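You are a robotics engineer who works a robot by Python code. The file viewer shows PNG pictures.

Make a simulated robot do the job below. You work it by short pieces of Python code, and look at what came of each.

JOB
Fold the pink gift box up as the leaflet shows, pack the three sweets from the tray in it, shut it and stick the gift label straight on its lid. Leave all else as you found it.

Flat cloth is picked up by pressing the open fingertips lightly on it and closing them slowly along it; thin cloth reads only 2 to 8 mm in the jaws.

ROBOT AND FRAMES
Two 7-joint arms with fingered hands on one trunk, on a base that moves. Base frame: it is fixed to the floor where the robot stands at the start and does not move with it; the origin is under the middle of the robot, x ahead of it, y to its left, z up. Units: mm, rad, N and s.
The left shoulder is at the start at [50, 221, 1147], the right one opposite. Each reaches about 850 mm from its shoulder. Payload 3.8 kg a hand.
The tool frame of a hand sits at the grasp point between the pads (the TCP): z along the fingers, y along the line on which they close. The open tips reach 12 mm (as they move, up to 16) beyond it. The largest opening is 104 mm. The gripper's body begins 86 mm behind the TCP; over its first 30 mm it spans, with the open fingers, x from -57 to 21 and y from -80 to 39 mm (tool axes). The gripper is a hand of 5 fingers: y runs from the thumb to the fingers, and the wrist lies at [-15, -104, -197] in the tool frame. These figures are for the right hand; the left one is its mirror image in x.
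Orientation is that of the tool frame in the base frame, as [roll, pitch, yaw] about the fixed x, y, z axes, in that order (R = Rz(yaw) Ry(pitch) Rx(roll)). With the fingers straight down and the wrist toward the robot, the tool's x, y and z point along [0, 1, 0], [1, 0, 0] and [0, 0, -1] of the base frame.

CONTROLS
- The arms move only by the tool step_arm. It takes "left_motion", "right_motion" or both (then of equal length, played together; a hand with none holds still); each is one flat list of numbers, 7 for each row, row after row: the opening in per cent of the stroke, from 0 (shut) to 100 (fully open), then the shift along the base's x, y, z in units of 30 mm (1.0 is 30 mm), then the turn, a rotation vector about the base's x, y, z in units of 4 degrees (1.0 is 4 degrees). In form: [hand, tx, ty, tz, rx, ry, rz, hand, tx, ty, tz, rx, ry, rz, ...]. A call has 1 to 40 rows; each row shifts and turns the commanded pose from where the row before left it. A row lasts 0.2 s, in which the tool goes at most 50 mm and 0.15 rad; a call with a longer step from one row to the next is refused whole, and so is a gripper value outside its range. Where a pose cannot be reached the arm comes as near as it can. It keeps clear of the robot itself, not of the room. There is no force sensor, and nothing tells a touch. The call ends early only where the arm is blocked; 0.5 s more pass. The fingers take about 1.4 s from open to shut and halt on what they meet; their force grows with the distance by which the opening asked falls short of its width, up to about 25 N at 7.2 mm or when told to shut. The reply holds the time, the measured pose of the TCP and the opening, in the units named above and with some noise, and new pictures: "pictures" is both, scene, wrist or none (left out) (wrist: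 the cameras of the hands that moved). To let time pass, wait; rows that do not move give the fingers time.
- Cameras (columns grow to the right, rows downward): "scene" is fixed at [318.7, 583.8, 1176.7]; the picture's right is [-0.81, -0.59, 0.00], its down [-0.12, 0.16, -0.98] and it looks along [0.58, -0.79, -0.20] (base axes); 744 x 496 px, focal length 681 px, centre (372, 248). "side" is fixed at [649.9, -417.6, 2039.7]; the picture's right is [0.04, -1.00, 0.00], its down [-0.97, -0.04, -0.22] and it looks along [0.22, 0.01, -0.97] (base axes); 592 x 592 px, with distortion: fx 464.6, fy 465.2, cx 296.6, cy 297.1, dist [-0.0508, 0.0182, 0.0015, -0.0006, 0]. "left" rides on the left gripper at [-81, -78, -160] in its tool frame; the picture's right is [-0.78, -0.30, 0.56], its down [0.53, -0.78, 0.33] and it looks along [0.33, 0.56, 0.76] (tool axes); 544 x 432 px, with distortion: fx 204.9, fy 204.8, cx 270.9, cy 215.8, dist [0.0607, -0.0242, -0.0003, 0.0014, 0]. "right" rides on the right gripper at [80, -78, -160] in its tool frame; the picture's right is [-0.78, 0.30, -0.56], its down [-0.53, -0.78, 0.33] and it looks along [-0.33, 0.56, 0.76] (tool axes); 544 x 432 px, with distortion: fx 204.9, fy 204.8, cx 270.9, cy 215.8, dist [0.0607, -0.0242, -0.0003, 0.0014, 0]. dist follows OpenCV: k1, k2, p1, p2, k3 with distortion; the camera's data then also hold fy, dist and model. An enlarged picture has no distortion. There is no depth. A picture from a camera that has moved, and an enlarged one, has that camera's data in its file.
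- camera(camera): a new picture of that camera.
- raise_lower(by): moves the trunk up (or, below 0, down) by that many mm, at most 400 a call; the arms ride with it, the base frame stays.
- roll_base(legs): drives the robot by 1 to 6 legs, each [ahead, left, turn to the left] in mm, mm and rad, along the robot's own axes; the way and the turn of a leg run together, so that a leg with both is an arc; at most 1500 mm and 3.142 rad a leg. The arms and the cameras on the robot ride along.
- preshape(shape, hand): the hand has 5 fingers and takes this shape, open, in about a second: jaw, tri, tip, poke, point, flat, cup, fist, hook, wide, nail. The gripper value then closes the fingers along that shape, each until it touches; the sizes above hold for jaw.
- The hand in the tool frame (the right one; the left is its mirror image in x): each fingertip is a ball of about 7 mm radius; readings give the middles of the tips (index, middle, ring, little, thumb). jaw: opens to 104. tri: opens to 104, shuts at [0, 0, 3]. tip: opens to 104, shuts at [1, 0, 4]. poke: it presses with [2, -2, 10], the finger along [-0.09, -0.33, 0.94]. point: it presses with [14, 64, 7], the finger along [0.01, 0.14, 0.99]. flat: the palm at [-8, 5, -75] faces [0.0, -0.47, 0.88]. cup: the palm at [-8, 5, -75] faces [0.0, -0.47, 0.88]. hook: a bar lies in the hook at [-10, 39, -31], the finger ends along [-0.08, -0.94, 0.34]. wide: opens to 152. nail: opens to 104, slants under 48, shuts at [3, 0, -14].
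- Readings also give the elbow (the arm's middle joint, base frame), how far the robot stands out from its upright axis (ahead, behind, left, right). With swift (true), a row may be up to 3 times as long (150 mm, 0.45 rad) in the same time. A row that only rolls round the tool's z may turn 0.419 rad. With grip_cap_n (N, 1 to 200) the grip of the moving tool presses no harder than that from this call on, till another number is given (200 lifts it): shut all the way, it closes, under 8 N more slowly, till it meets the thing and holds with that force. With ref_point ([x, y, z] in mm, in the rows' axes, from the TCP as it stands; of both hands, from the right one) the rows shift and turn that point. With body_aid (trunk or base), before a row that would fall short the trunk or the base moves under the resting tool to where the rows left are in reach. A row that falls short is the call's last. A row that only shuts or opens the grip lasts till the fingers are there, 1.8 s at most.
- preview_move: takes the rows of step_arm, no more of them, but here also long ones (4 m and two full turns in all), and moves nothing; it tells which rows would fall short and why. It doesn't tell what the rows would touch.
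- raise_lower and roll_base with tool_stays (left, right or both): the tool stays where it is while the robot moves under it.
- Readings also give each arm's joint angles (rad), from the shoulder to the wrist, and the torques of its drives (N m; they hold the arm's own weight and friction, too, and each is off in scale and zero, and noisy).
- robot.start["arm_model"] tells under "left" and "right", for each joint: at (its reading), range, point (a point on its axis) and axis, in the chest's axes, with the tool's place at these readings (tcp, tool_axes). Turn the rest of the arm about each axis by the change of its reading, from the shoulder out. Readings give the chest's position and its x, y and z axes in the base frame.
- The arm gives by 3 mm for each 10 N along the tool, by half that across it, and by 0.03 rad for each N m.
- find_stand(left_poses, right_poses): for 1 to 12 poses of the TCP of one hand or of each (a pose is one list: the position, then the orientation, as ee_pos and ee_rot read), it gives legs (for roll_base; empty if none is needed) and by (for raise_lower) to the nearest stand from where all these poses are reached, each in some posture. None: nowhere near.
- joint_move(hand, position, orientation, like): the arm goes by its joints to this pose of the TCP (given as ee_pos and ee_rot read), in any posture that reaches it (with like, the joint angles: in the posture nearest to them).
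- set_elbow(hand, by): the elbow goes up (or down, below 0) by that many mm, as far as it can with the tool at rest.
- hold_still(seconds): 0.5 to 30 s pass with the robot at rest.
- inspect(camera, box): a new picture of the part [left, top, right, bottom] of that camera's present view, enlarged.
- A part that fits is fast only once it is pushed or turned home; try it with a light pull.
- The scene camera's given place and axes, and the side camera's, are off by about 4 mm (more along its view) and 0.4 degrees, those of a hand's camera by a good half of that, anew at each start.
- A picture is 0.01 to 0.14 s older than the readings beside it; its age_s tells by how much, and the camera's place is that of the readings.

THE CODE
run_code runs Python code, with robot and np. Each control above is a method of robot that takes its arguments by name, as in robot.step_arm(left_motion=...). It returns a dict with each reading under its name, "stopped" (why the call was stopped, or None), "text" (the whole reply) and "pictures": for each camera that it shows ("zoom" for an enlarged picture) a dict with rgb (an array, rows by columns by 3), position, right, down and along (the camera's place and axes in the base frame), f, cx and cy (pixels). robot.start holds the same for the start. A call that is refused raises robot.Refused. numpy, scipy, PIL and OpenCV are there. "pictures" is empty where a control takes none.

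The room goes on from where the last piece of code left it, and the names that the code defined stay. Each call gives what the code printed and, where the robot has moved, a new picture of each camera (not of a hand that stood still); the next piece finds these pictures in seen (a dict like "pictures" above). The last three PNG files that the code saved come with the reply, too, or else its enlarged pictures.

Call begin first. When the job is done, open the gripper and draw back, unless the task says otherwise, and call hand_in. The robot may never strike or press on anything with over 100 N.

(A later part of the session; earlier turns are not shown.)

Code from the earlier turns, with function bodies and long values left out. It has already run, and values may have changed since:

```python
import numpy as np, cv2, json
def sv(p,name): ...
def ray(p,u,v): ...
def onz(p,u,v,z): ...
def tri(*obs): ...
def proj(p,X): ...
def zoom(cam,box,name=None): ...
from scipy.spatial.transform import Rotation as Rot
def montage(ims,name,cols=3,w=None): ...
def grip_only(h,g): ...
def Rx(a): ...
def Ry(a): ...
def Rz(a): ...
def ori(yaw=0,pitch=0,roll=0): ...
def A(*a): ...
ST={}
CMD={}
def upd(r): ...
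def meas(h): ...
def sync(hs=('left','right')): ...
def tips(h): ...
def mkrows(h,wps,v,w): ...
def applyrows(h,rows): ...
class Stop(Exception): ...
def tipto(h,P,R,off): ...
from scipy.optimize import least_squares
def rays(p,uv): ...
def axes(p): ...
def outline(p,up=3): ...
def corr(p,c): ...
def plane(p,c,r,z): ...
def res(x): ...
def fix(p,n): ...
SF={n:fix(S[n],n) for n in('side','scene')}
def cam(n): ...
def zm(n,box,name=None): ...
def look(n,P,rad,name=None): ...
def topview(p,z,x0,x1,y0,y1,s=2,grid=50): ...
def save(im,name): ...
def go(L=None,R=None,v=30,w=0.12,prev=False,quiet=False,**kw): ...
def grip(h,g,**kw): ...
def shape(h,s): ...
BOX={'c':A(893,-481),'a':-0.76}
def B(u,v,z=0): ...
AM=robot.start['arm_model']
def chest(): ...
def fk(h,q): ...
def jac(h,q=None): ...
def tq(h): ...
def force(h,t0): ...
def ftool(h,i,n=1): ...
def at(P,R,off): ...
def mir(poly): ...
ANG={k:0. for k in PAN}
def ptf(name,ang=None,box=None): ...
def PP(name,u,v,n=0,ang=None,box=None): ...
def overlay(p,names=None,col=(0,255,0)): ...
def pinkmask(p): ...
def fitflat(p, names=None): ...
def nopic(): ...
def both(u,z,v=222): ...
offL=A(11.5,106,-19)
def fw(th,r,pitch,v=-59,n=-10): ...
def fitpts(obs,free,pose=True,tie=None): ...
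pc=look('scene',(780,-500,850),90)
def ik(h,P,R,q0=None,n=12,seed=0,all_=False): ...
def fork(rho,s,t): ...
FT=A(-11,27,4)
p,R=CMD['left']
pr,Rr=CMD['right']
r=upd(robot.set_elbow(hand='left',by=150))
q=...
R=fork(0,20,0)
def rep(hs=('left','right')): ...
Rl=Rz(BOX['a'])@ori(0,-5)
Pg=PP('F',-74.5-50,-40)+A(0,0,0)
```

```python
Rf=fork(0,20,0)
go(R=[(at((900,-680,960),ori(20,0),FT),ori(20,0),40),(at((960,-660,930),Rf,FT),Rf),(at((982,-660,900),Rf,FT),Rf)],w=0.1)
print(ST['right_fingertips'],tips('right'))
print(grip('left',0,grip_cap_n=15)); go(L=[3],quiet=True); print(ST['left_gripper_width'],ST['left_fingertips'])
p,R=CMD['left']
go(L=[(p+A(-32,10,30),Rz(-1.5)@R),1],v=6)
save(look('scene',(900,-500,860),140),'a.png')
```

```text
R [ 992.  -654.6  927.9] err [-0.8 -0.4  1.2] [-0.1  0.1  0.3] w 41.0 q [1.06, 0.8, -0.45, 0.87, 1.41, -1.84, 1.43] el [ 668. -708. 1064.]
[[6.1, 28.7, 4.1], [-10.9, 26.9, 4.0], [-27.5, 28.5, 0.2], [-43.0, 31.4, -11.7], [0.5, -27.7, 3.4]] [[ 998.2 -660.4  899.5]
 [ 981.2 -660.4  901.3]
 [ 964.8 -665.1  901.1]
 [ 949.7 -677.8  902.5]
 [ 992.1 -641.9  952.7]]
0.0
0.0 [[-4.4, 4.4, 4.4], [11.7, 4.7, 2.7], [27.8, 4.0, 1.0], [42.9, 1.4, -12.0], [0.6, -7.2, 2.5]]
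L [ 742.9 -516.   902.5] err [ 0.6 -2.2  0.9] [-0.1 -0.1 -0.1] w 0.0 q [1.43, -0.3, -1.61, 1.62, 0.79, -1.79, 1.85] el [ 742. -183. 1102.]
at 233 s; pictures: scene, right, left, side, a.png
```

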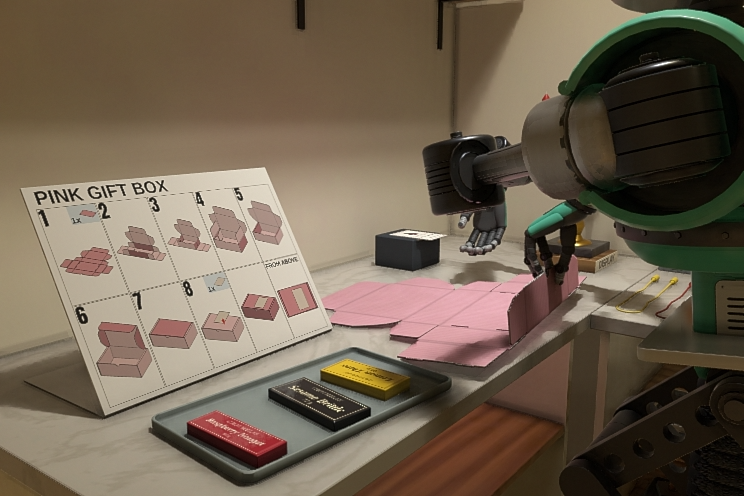

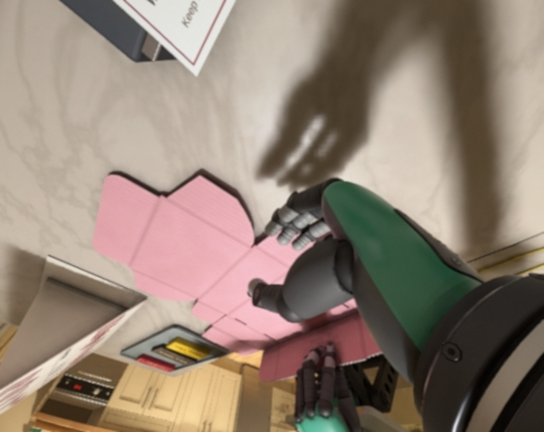

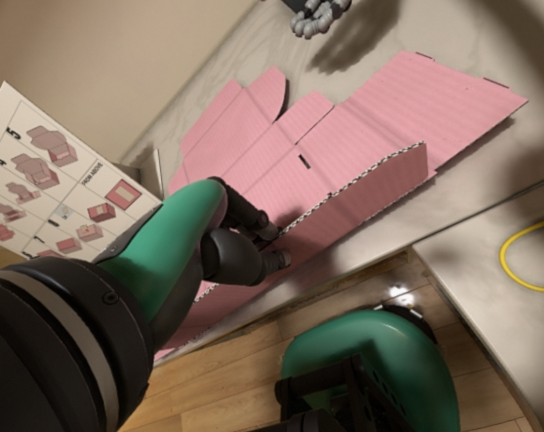

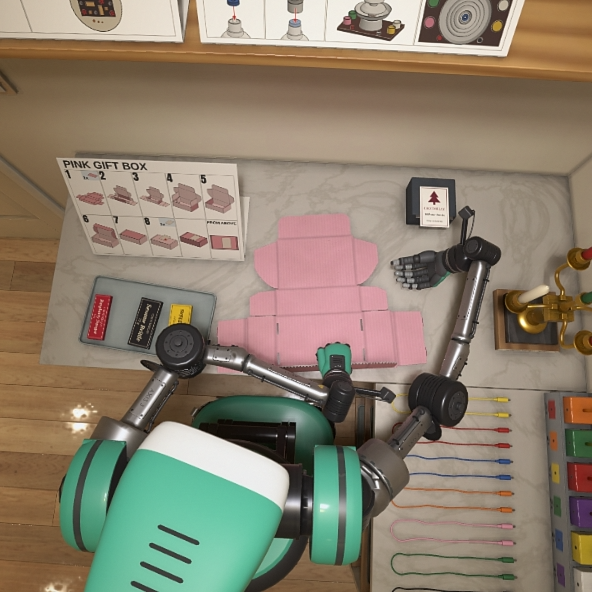

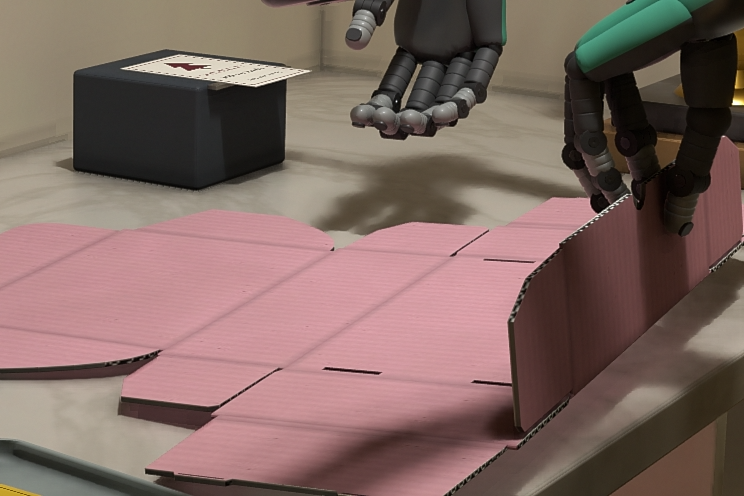

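```python
p,R=CMD['left']
go(L=[(p+A(8,0,75),Rz(-2)@R),1],v=8)
go(R=[(at((982,-655,843),Rf,FT),Rf),1],v=10)
a=look('scene',(940,-560,860),110); b=look('side',(940,-500,850),270)
montage([a,b],'a.png',2)
```

```text
L [ 750.2 -515.   977.6] err [-0.1 -1.2  1. ] [ 0.   0.1 -0.1] w 0.0 q [1.74, -0.29, -1.55, 1.63, 1.09, -1.74, 1.85] el [ 753. -176. 1181.]
R [ 992.4 -648.7  869.5] err [-0.4  0.5 -0.2] [-0.2  0.1  0.2] w 41.0 q [1.0, 0.77, -0.49, 0.81, 1.41, -1.74, 1.36] el [ 667. -703. 1048.]
at 238 s; pictures: scene, right, left, side, a.png
```

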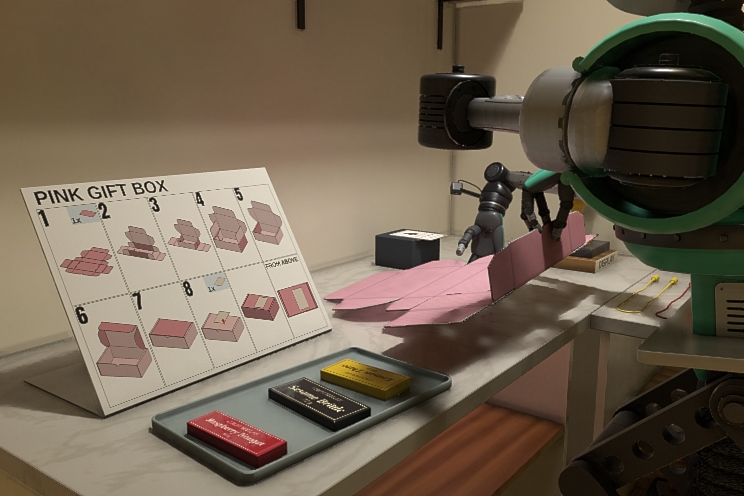

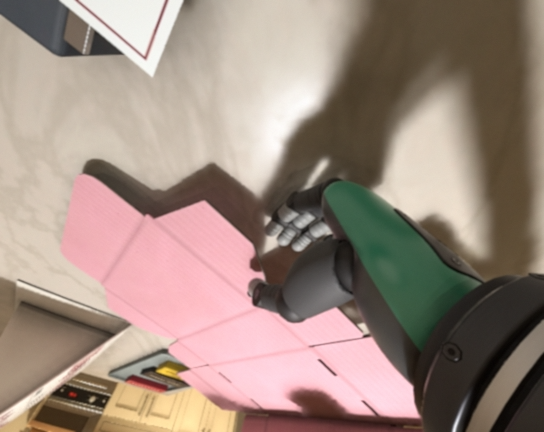

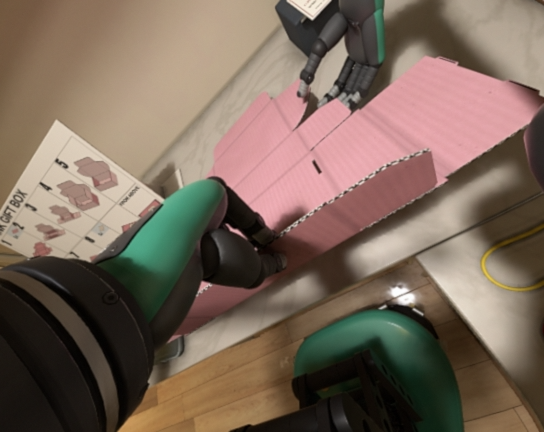

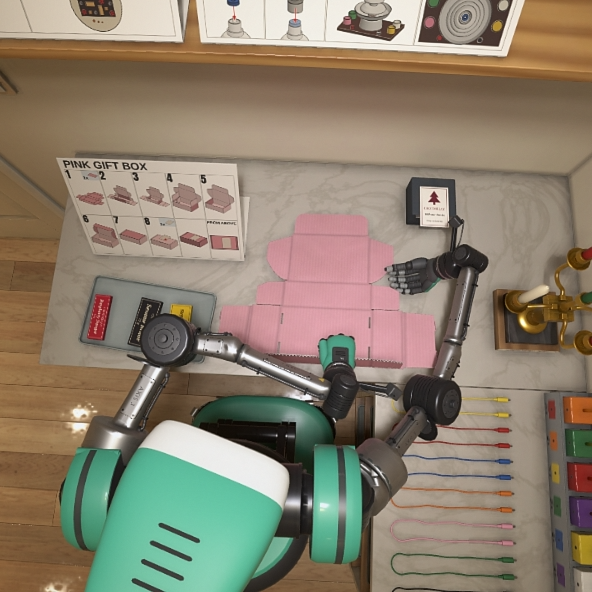

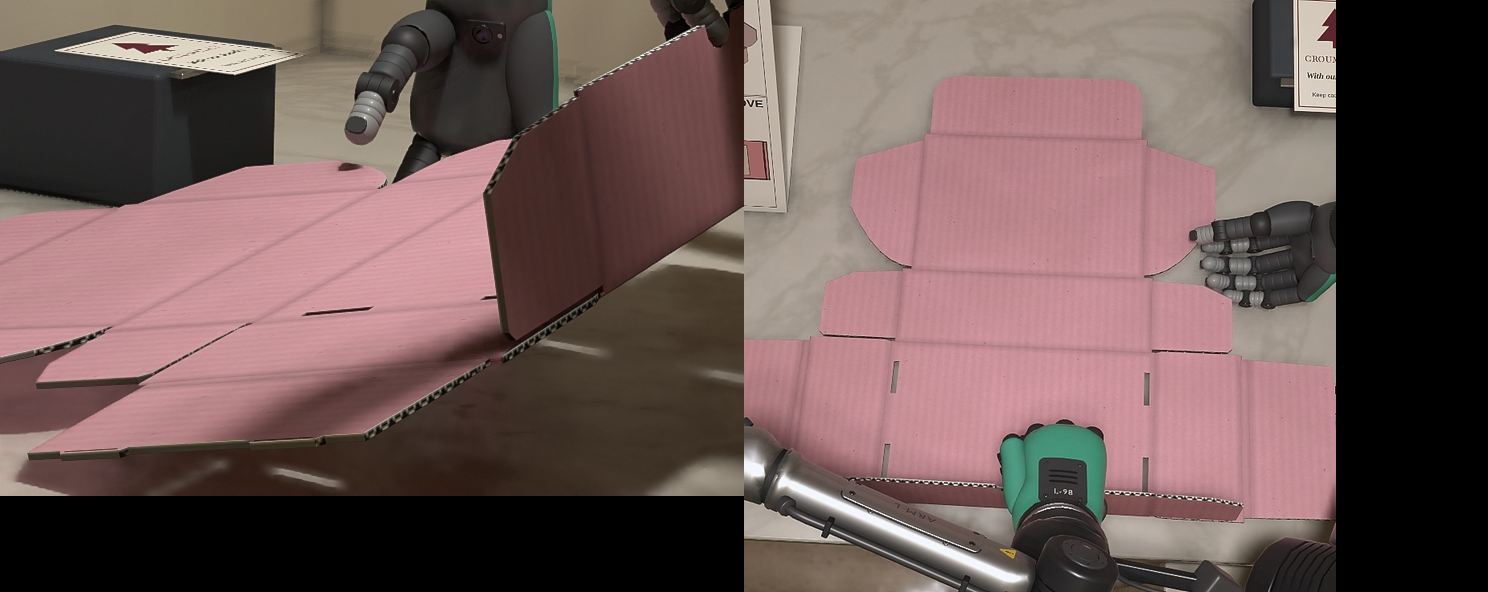

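```python
print(tri((a,385,186),(b,402,277)),tri((a,246,166),(b,470,169)),tips('right'))
p,R=CMD['left']
go(L=[(p+A(-2,0,-20),R),1],v=6,quiet=True)
go(R=[(at((978,-615,841),Rf,FT),Rf),1],v=6)
a=look('scene',(940,-560,860),90); b=look('side',(940,-500,850),200)
montage([a,b],'a.png',2)
```

```text
(array([ 954.1, -592.4,  881.4]), [0.5, 0.5]) (array([1064.9, -656.9,  864.8]), [0.3, 0.3]) [[ 998.6 -654.6  841.1]
 [ 981.6 -654.6  842.9]
 [ 965.2 -659.2  842.7]
 [ 950.  -671.9  844.2]
 [ 992.6 -635.9  894.3]]
R [ 987.4 -608.8  868.8] err [-1.4  0.4  1.1] [-0.4  0.1  0.2] w 41.0 q [0.9, 0.77, -0.46, 1.0, 1.43, -1.71, 1.5] el [ 653. -698. 1032.]
at 241 s; pictures: scene, right, left, side, a.png
```

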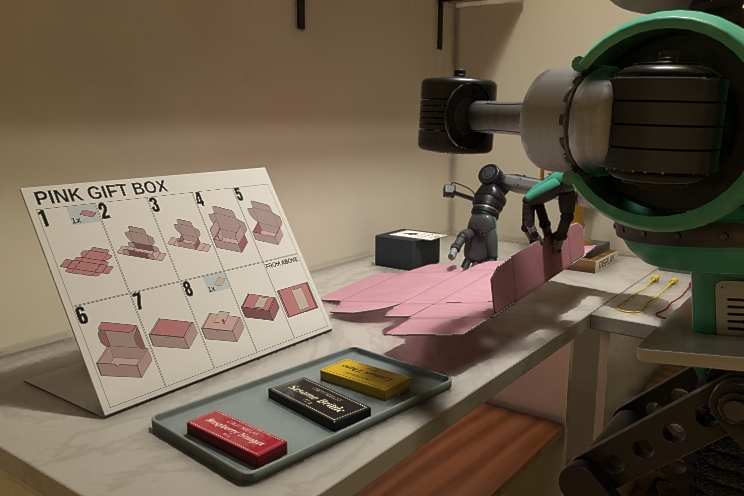

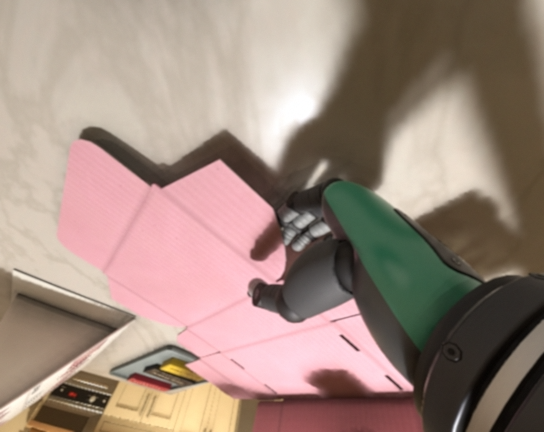

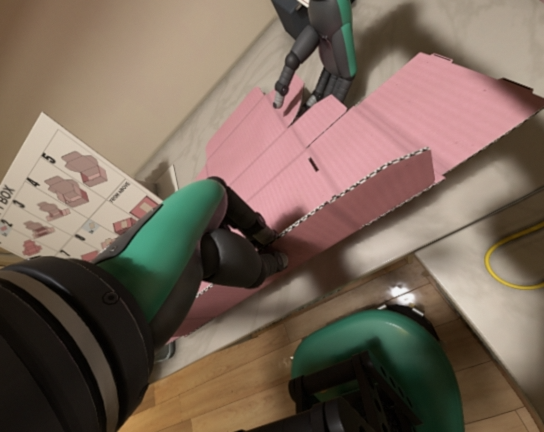

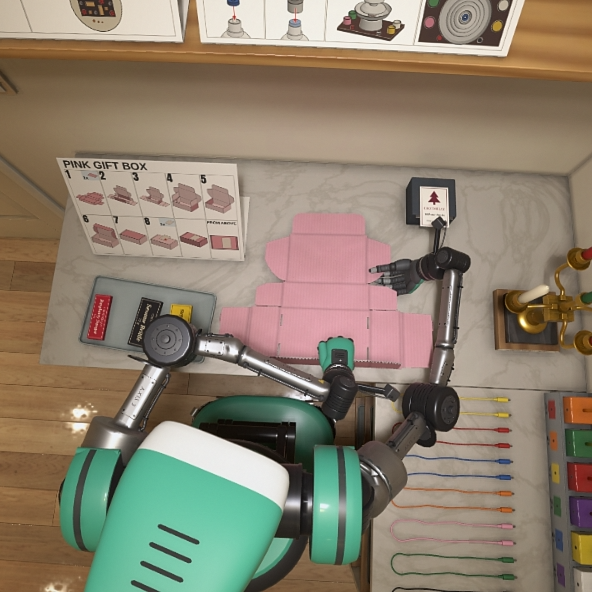

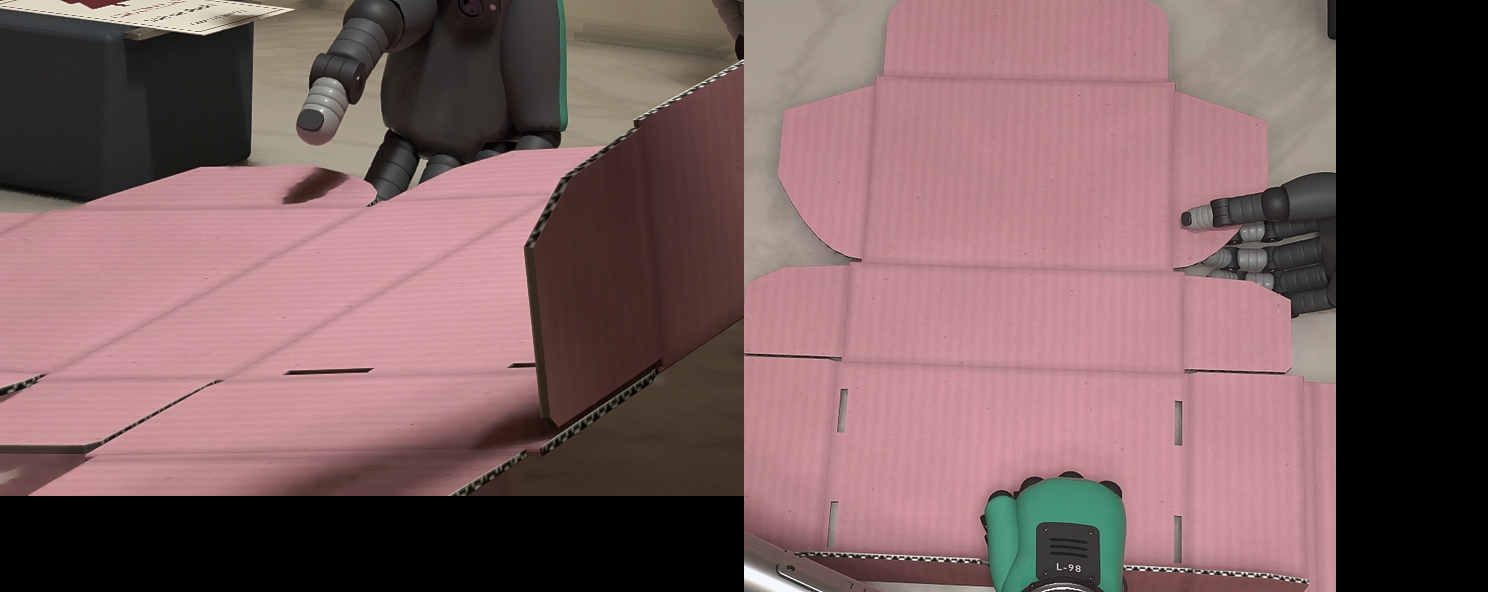

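```python
p,R=CMD['left']; print(p)
go(L=[(A(746,p[1],912),R),1],v=6,quiet=True)
go(R=[(at((978,-595,841),Rf,FT),Rf),1],v=6)
go(L=[(A(746,p[1],874),R),1],v=6)
grip('left',45)
p,R=CMD['left']
go(L=[(p+A(0,0,70),R)],v=15,quiet=True)
a=look('scene',(900,-520,860),130); b=look('side',(900,-490,850),290)
fitflat(b)
montage([a,overlay(b)],'a.png',2)
```

```text
[ 748.3 -513.8  956.6]
R [ 988.3 -589.   868.2] err [-0.5  0.2  0.5] [-0.2  0.1  0.2] w 41.0 q [0.87, 0.76, -0.46, 1.07, 1.43, -1.69, 1.55] el [ 650. -702. 1023.]
L [ 746.  -516.5  875.9] err [ 0.  -2.7  1.9] [ 0.   0.1 -0.1] w 0.0 q [1.39, -0.29, -1.66, 1.59, 0.75, -1.73, 1.82] el [ 739. -179. 1087.]
box [ 816.4 -475.6    5.3] inl 0.3
at 249 s; pictures: scene, right, left, side, a.png
```

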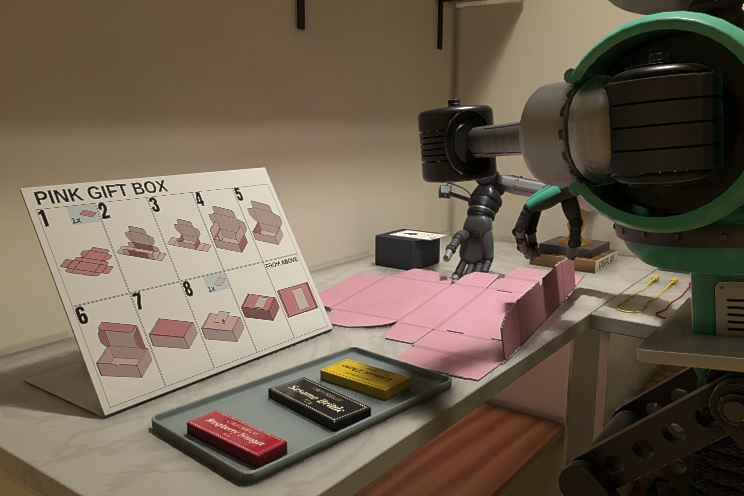

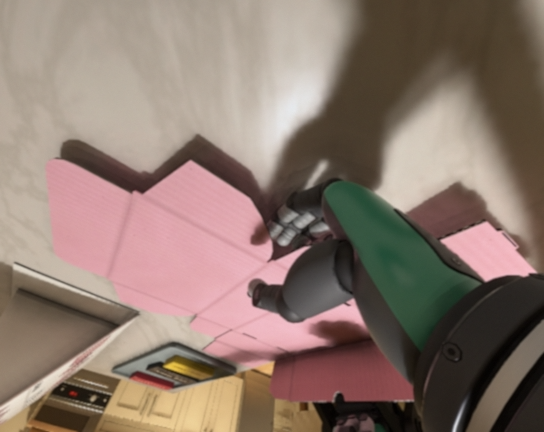

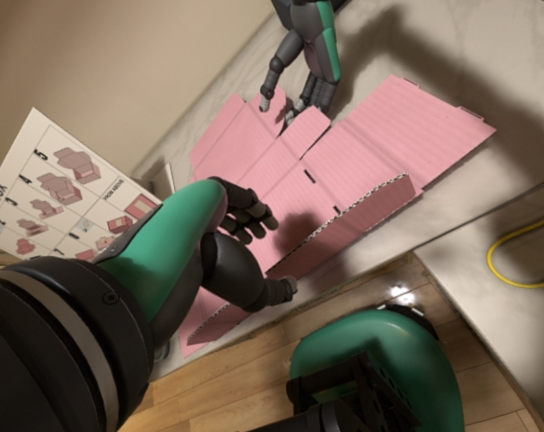

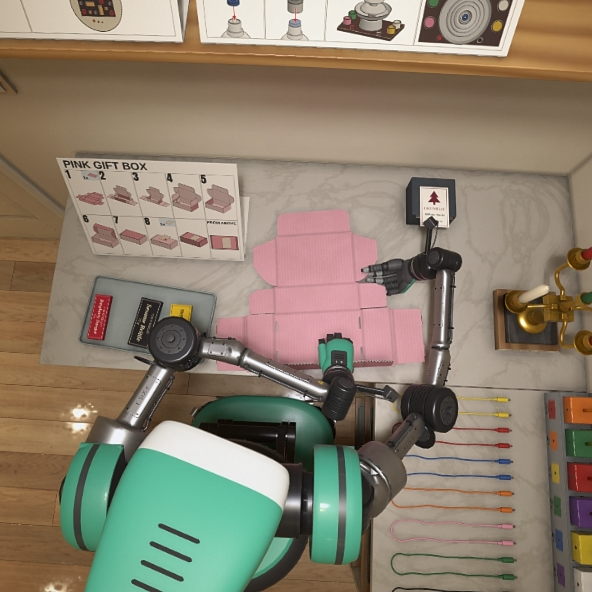

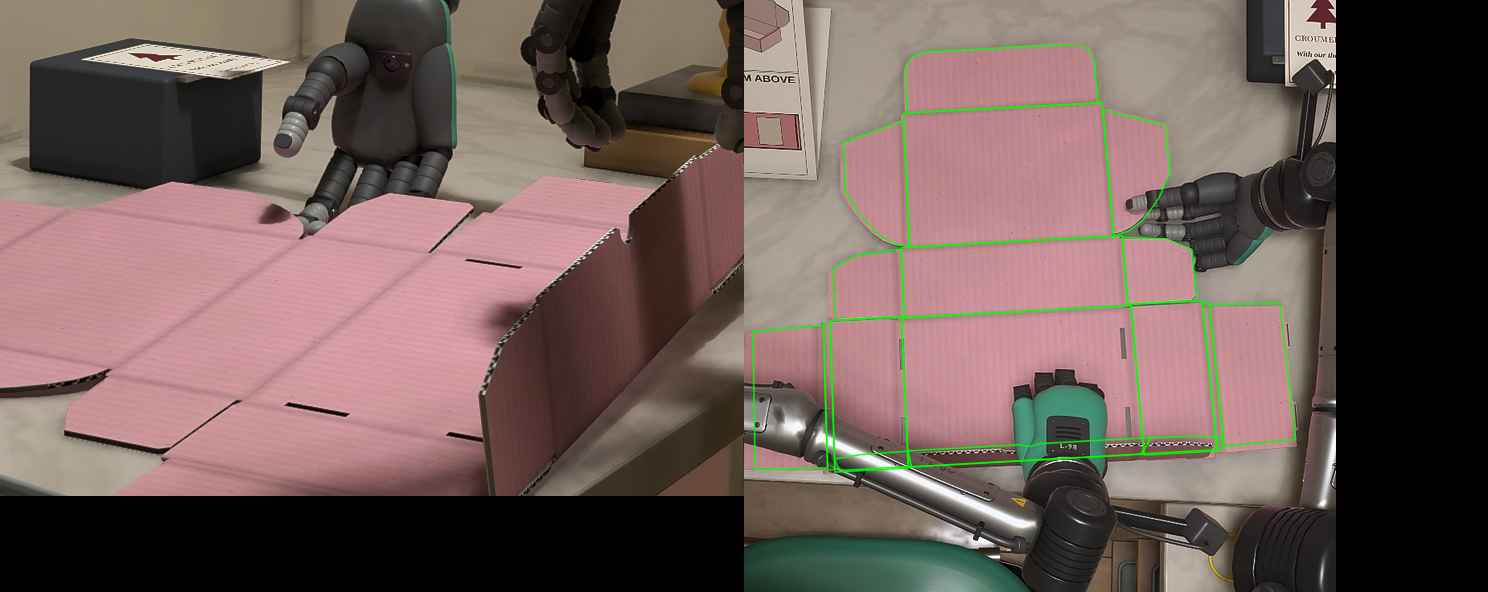

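```python
BOX['c']=A(815,-473); BOX['a']=5.0
Rl=ori(-70)
go(L=[(B(-10,0,140),ori(-20),70),(B(2,10,110),Rl)],quiet=True,w=0.1)
go(L=[(B(2,10,50),Rl)],v=15,quiet=True); t0=tq('left')
go(L=[(B(2,10,7),Rl),2],v=5); print(tips('left'),force('left',t0))
a=look('scene',(900,-520,860),130); b=look('side',(900,-490,850),290)
fitflat(b)
montage([a,overlay(b)],'a.png',2)
```

```text
L [ 817.1 -464.6  833.9] err [ 1.  -1.7  8.4] [-0.3 -0.4  0.1] w 70.7 q [1.43, 0.19, -1.72, 1.71, 1.0, -0.81, 0.47] el [ 764.  -38. 1088.]
[[ 825.2 -506.9  830.2]
 [ 841.9 -499.9  831.7]
 [ 857.3 -495.4  834.4]
 [ 872.7 -492.9  848.4]
 [ 802.2 -422.9  830.5]] [ 2.1  0.7 15.9]
box [ 811.9 -467.     4.4] inl 0.25
at 256 s; pictures: scene, left, side, a.png
```

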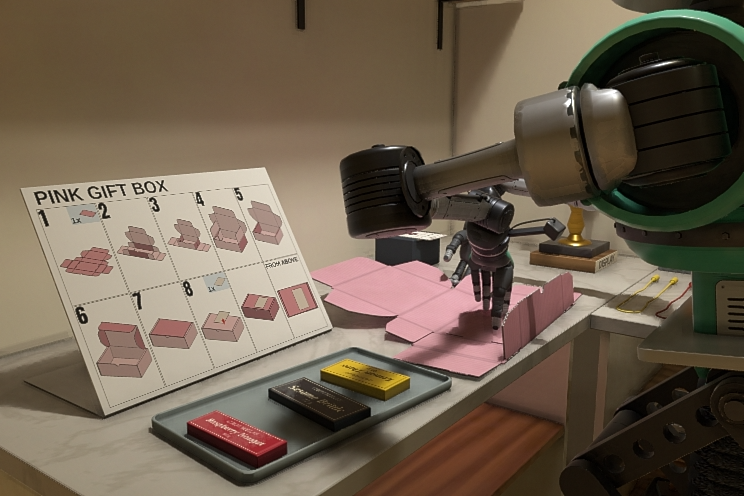

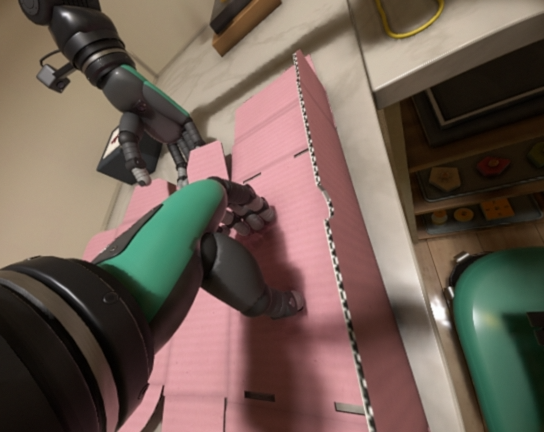

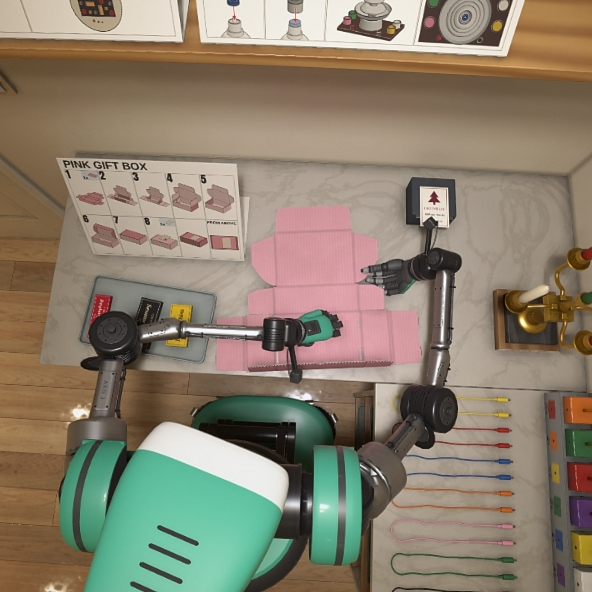

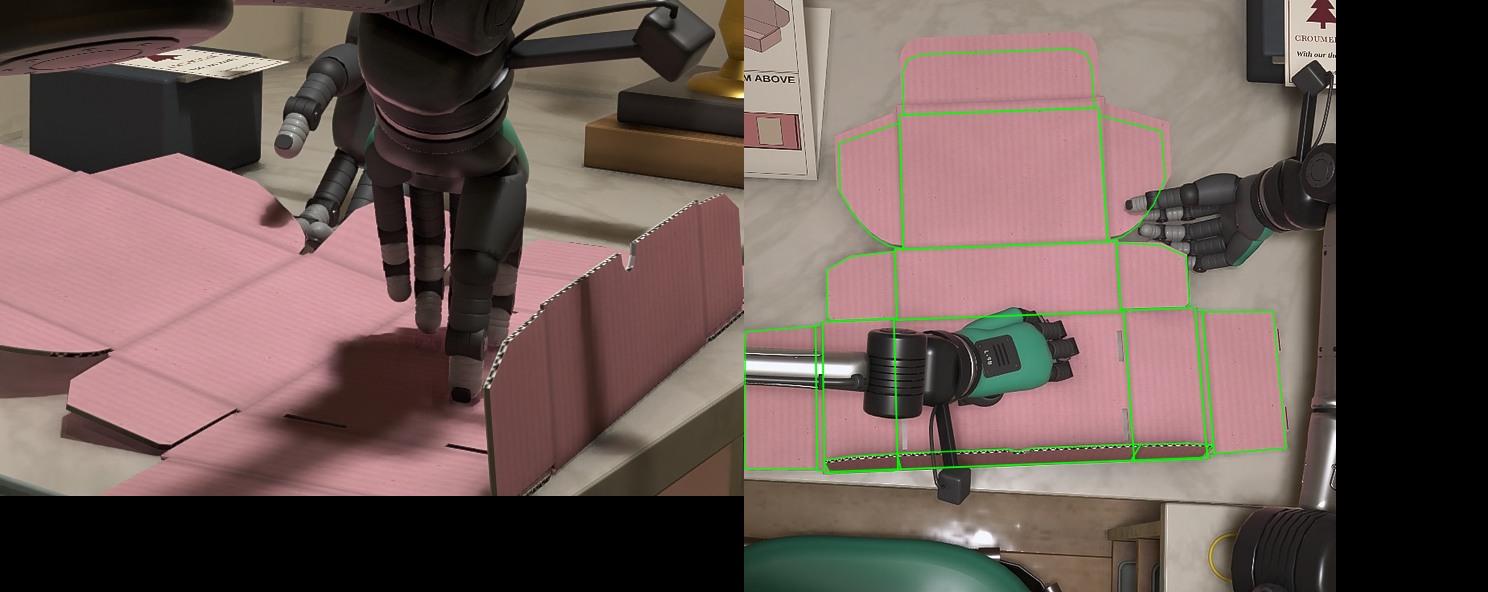

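```python
def bk(th,r,v,rho,s,t,n=-10):
    R=fork(rho,s,t); return (at(PP('K',74.5+r,v,n,{'K':th}),R,FT),R)
path=[bk(23,88,-135,5,20,0),bk(28,88,-115,16,20,0),bk(35,88,-110,27,18,3),bk(45,88,-110,38,16,7),bk(55,88,-110,50,14,12),bk(62,88,-110,58,12,16)]
go(R=path+[2],v=6,w=0.07); print(force('left',t0),tips('left')[[0,4]])
ANG['K']=60
a=look('scene',(880,-500,920),170); b=look('side',(880,-490,850),290)
montage([overlay(a,['K','lid','base']),overlay(b)],'a.png',2)
```

```text
R [ 924.5 -563.9  918.1] err [-2.1 -0.   2.1] [-0.2  0.  -0.2] w 41.8 q [0.1, 0.91, 0.09, 1.73, 1.7, -1.1, 0.78] el [ 506. -740.  990.]
[-0.2  1.8 16. ] [[ 823.  -507.2  829.4]
 [ 800.5 -423.8  829.7]]
at 261 s; pictures: scene, right, side, a.png
```

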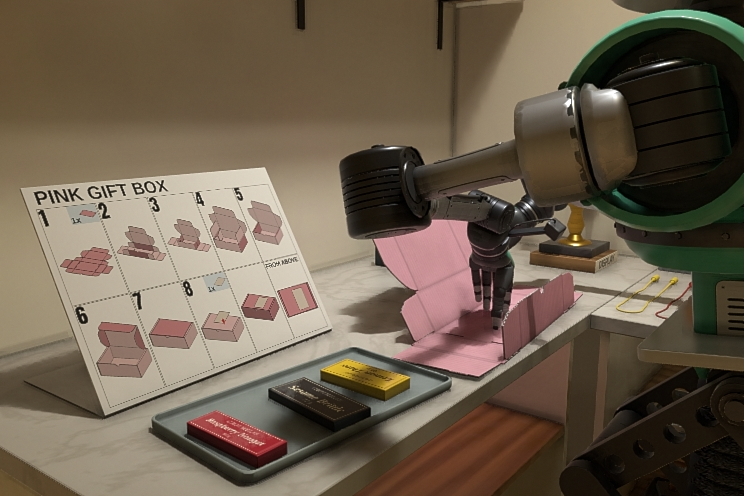

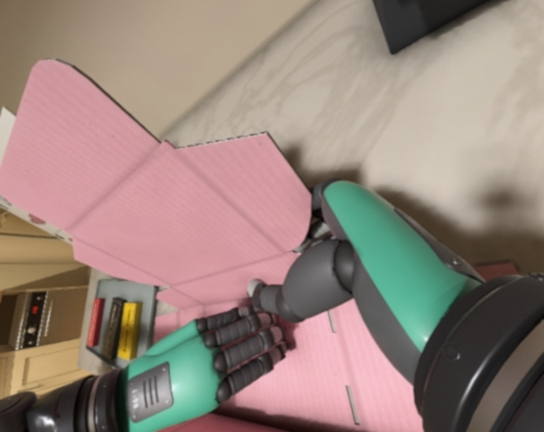

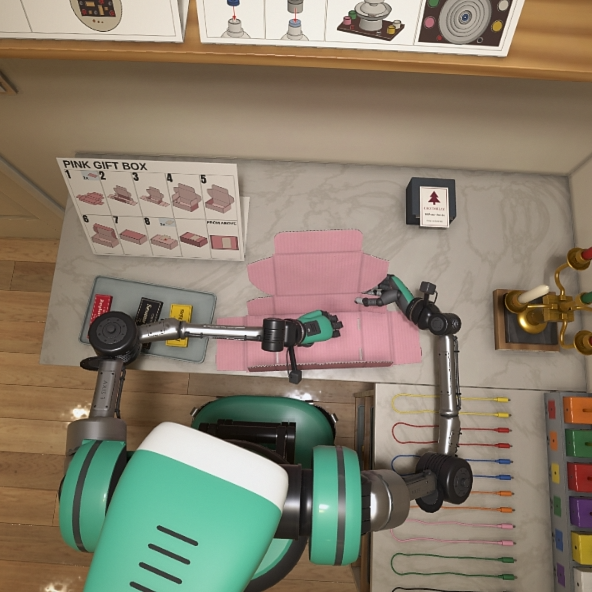

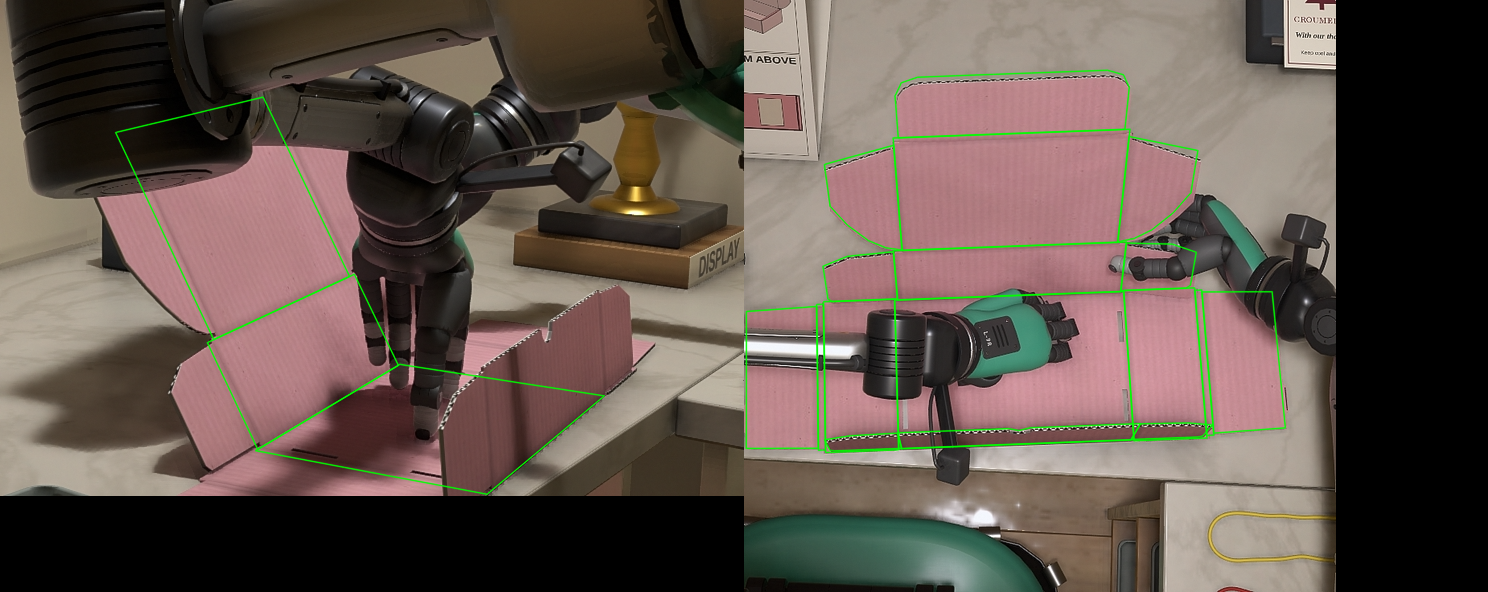

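```python
go(R=[bk(55,88,-110,50,14,12),bk(45,88,-112,38,16,7),bk(36,88,-115,27,18,3)]+[2],v=6,w=0.07,quiet=True)
p,R=CMD['left']
go(L=[(p+A(0,0,40),R),(B(0,170,150),ori(-85),100)],v=20,quiet=True)
shape('left','flat')
Rl=Rz(BOX['a'])@ori(-90,0)
a=look('scene',(880,-500,920),170)
go(L=[(at(B(3,75,70),Rl,offL),Rl),(at(B(3,75,18),Rl,offL),Rl)],v=15,quiet=True); t0=tq('left')
go(L=[(at(B(3,75,-8),Rl,offL),Rl),1],v=4); print(force('left',t0))
b=look('side',(880,-490,850),290); fitflat(b); ANG['K']=35
montage([overlay(a,['K','lid','base']),overlay(b)],'a.png',2)
```

```text
L [ 791.5 -289.8  799.1] err [ 1.8 -2.6  7.6] [-2.6 -0.9 -0.2] w 95.9 q [1.32, 0.79, -1.73, 2.03, 1.32, -0.65, -0.29] el [ 692.  120. 1086.]
[ 0.2  1.8 11.2]
box [ 813.  -461.6    4.1] inl 0.11
at 273 s; pictures: scene, right, left, side, a.png
```

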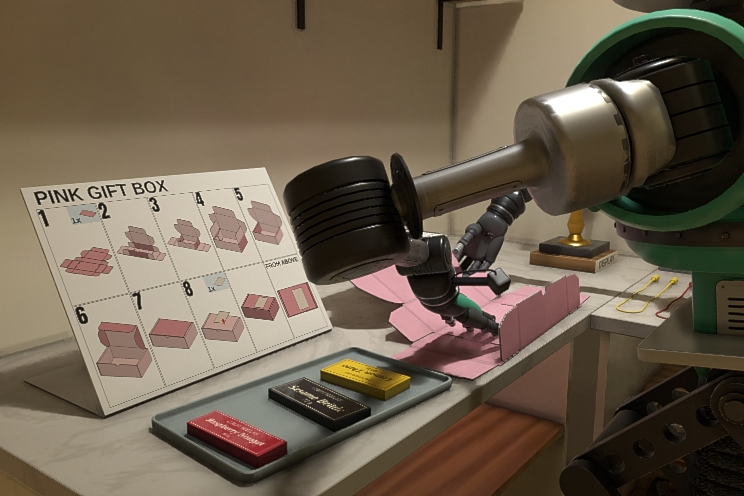

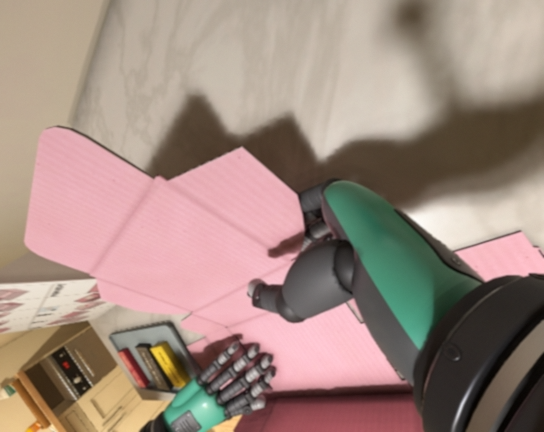

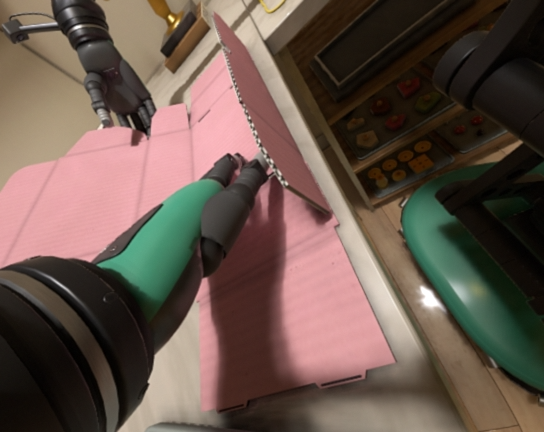

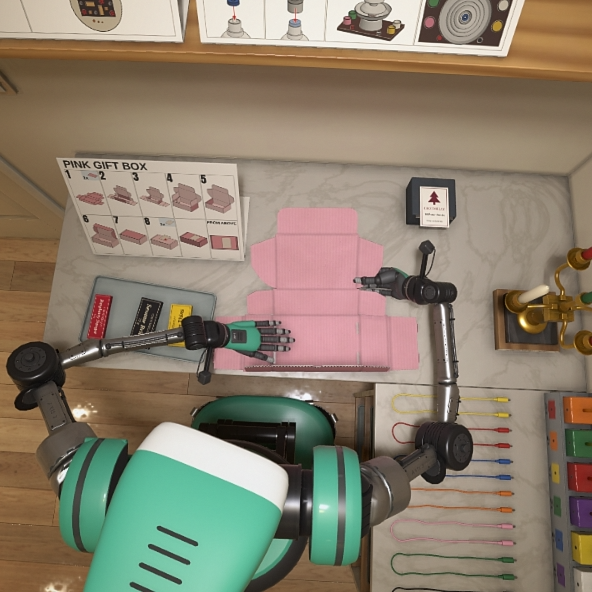

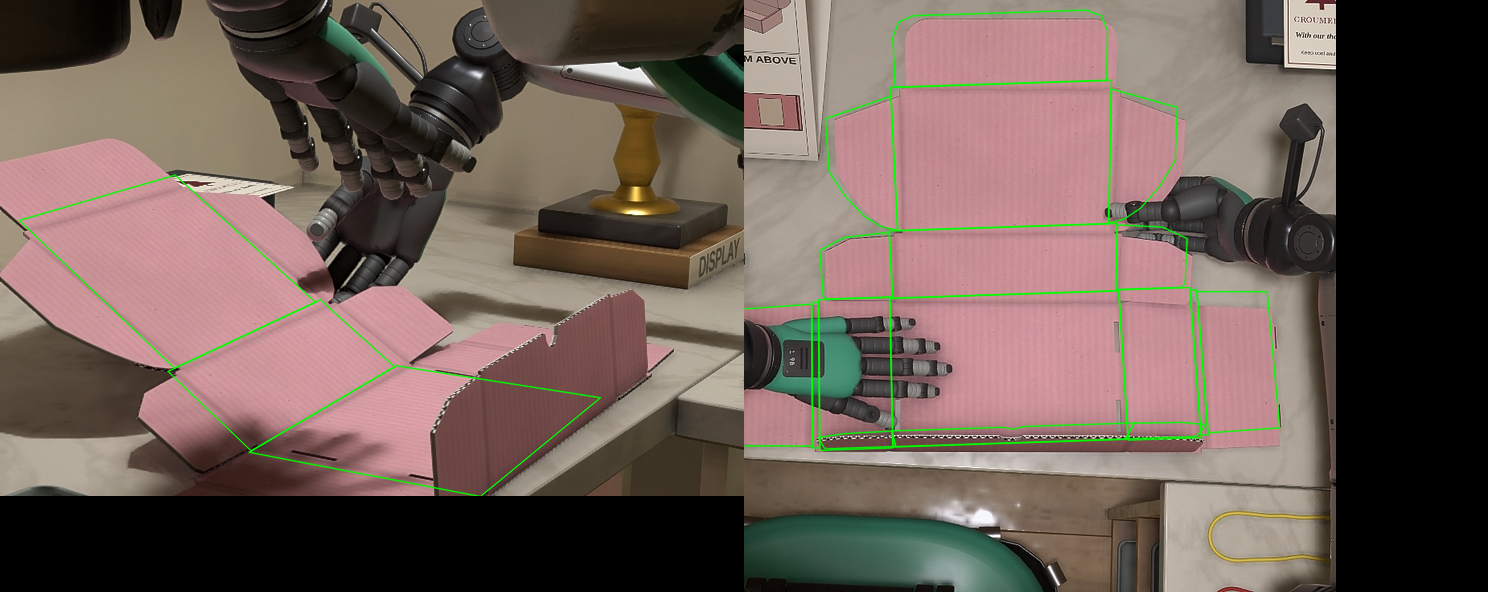

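```python
fitpts([(b,'iR',(68.5,-266),(528,308)),(b,'iR',(-68.5,-266),(535,446)),(b,'base',(39.5,-109.5),(373,337)),(b,'base',(-39.5,-109.5),(374,415)),(b,'lid',(292.5,104.5),(157,90)),(b,'lid',(292.5,-104.5),(375,88)),(b,'K',(147.5,113),(149,234))],['K','lid'])
path=[bk(38,88,-115,29,18,3),bk(45,86,-110,38,16,7),bk(55,86,-108,50,14,12),bk(65,84,-108,60,12,16),bk(78,82,-106,72,10,20),bk(90,80,-105,82,8,24)]
go(R=path+[2],v=6,w=0.07); print(force('left',t0),tips('left')[[0,1]])
ANG['K']=90; ANG['lid']=0
a=look('scene',(850,-480,930),170); b=look('side',(850,-480,850),290)
montage([overlay(a,['K','lid','base']),overlay(b)],'a.png',2)
```

```text
box [ 804.7 -462.3] 2.2 {'K': 32.4, 'lid': -1.5} res [1.1 0.7 0.5 1.2 1.2 0.7 1.1]
R [ 866.3 -563.8  913.5] err [-1.2 -3.2 -0.3] [ 0.3 -0.  -0.2] w 41.9 q [-0.27, 0.72, 0.4, 1.95, 1.77, -0.99, 0.29] el [ 424. -712.  963.]
[ 0.7 -4.2 13.1] [[ 783.3 -389.2  831.3]
 [ 807.  -397.3  826. ]]
at 278 s; pictures: scene, right, left, side, a.png
```

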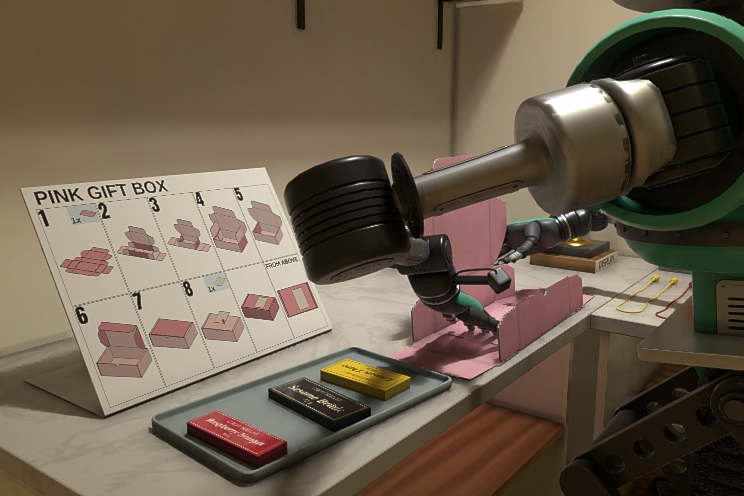

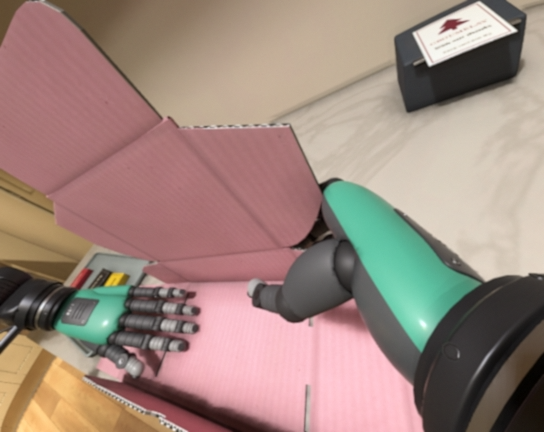

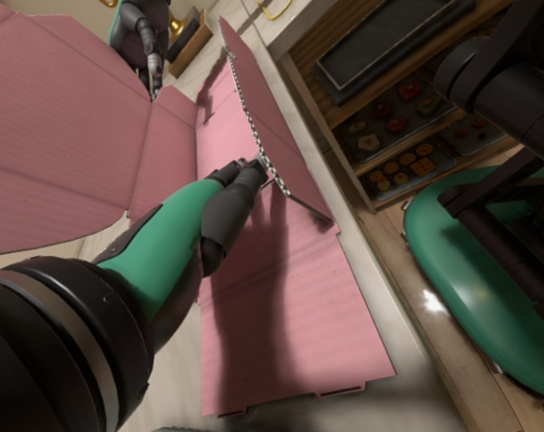

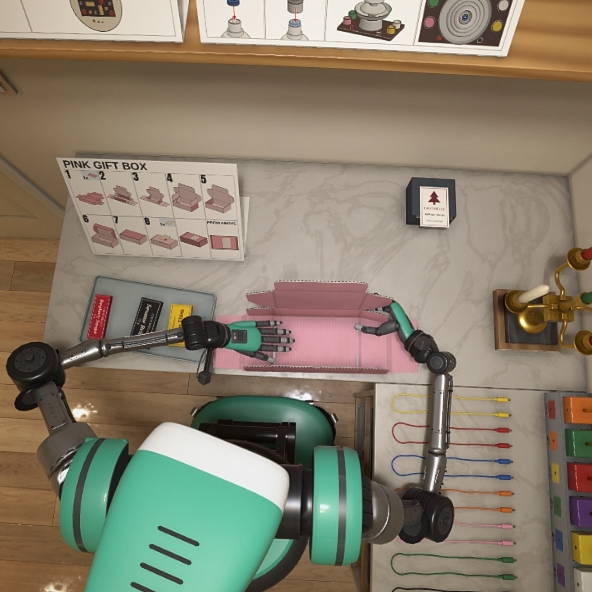

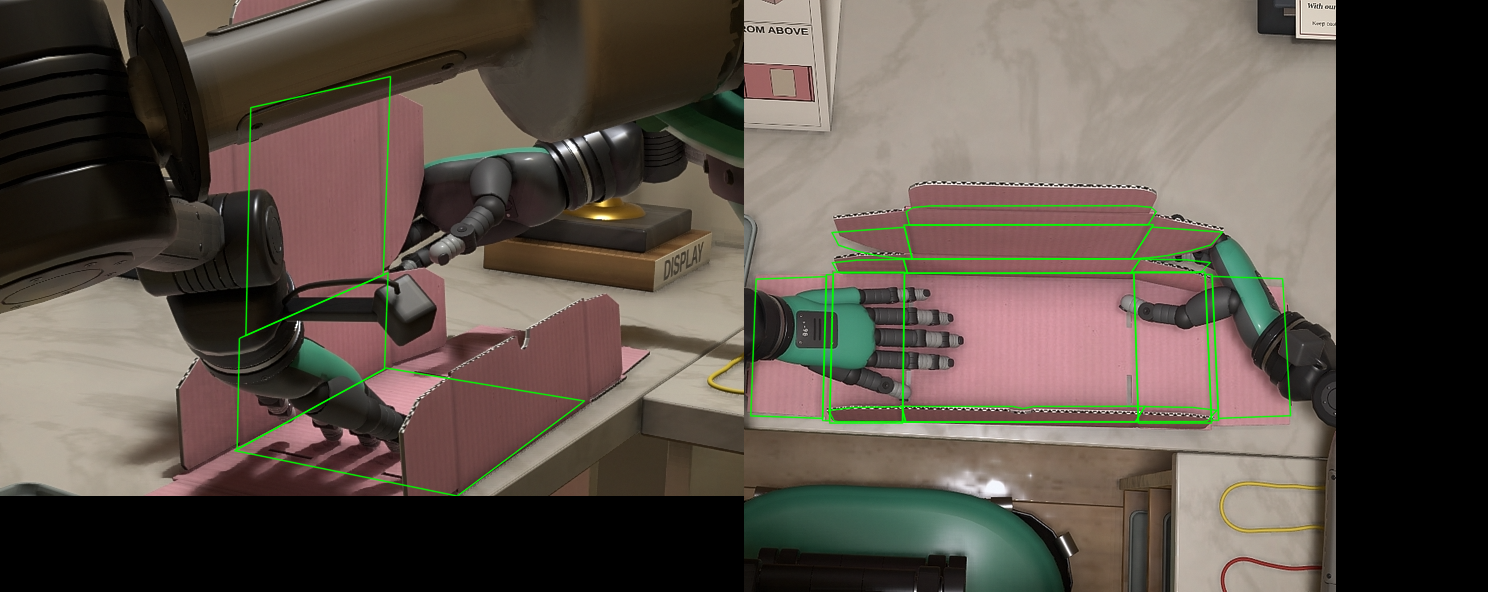

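```python
p,R=CMD['left']; go(L=[(p+A(0,0,-6),R),1],v=3,quiet=True)
BOX['c']=A(803,-462); BOX['a']=1.0
path=[bk(100,80,-104,90,5,26),bk(110,80,-103,96,2,28),bk(120,80,-103,102,0,30)]
go(R=path+[2],v=6,w=0.07); print(force('left',t0),tips('left')[[0,1]])
ANG['K']=118
a=look('scene',(820,-480,930),170); b=look('side',(820,-480,850),290); c=cam('left'); d=cam('right')
montage([overlay(a,['K','lid','base']),overlay(b),overlay(c,['K','lid','base','eKR']),overlay(d,['K','lid','base'])],'a.png',2)
```

```text
R [ 818.5 -565.7  902.6] err [-0.6 -3.   2.7] [ 0.6 -0.3 -0.3] w 42.1 q [-0.4, 0.53, 0.52, 2.0, 1.88, -1.06, -0.19] el [ 383. -668.  942.]
[-2.7  0.4 21.2] [[ 783.6 -387.3  831.4]
 [ 806.4 -397.8  828.1]]
at 282 s; pictures: scene, right, left, side, a.png
```

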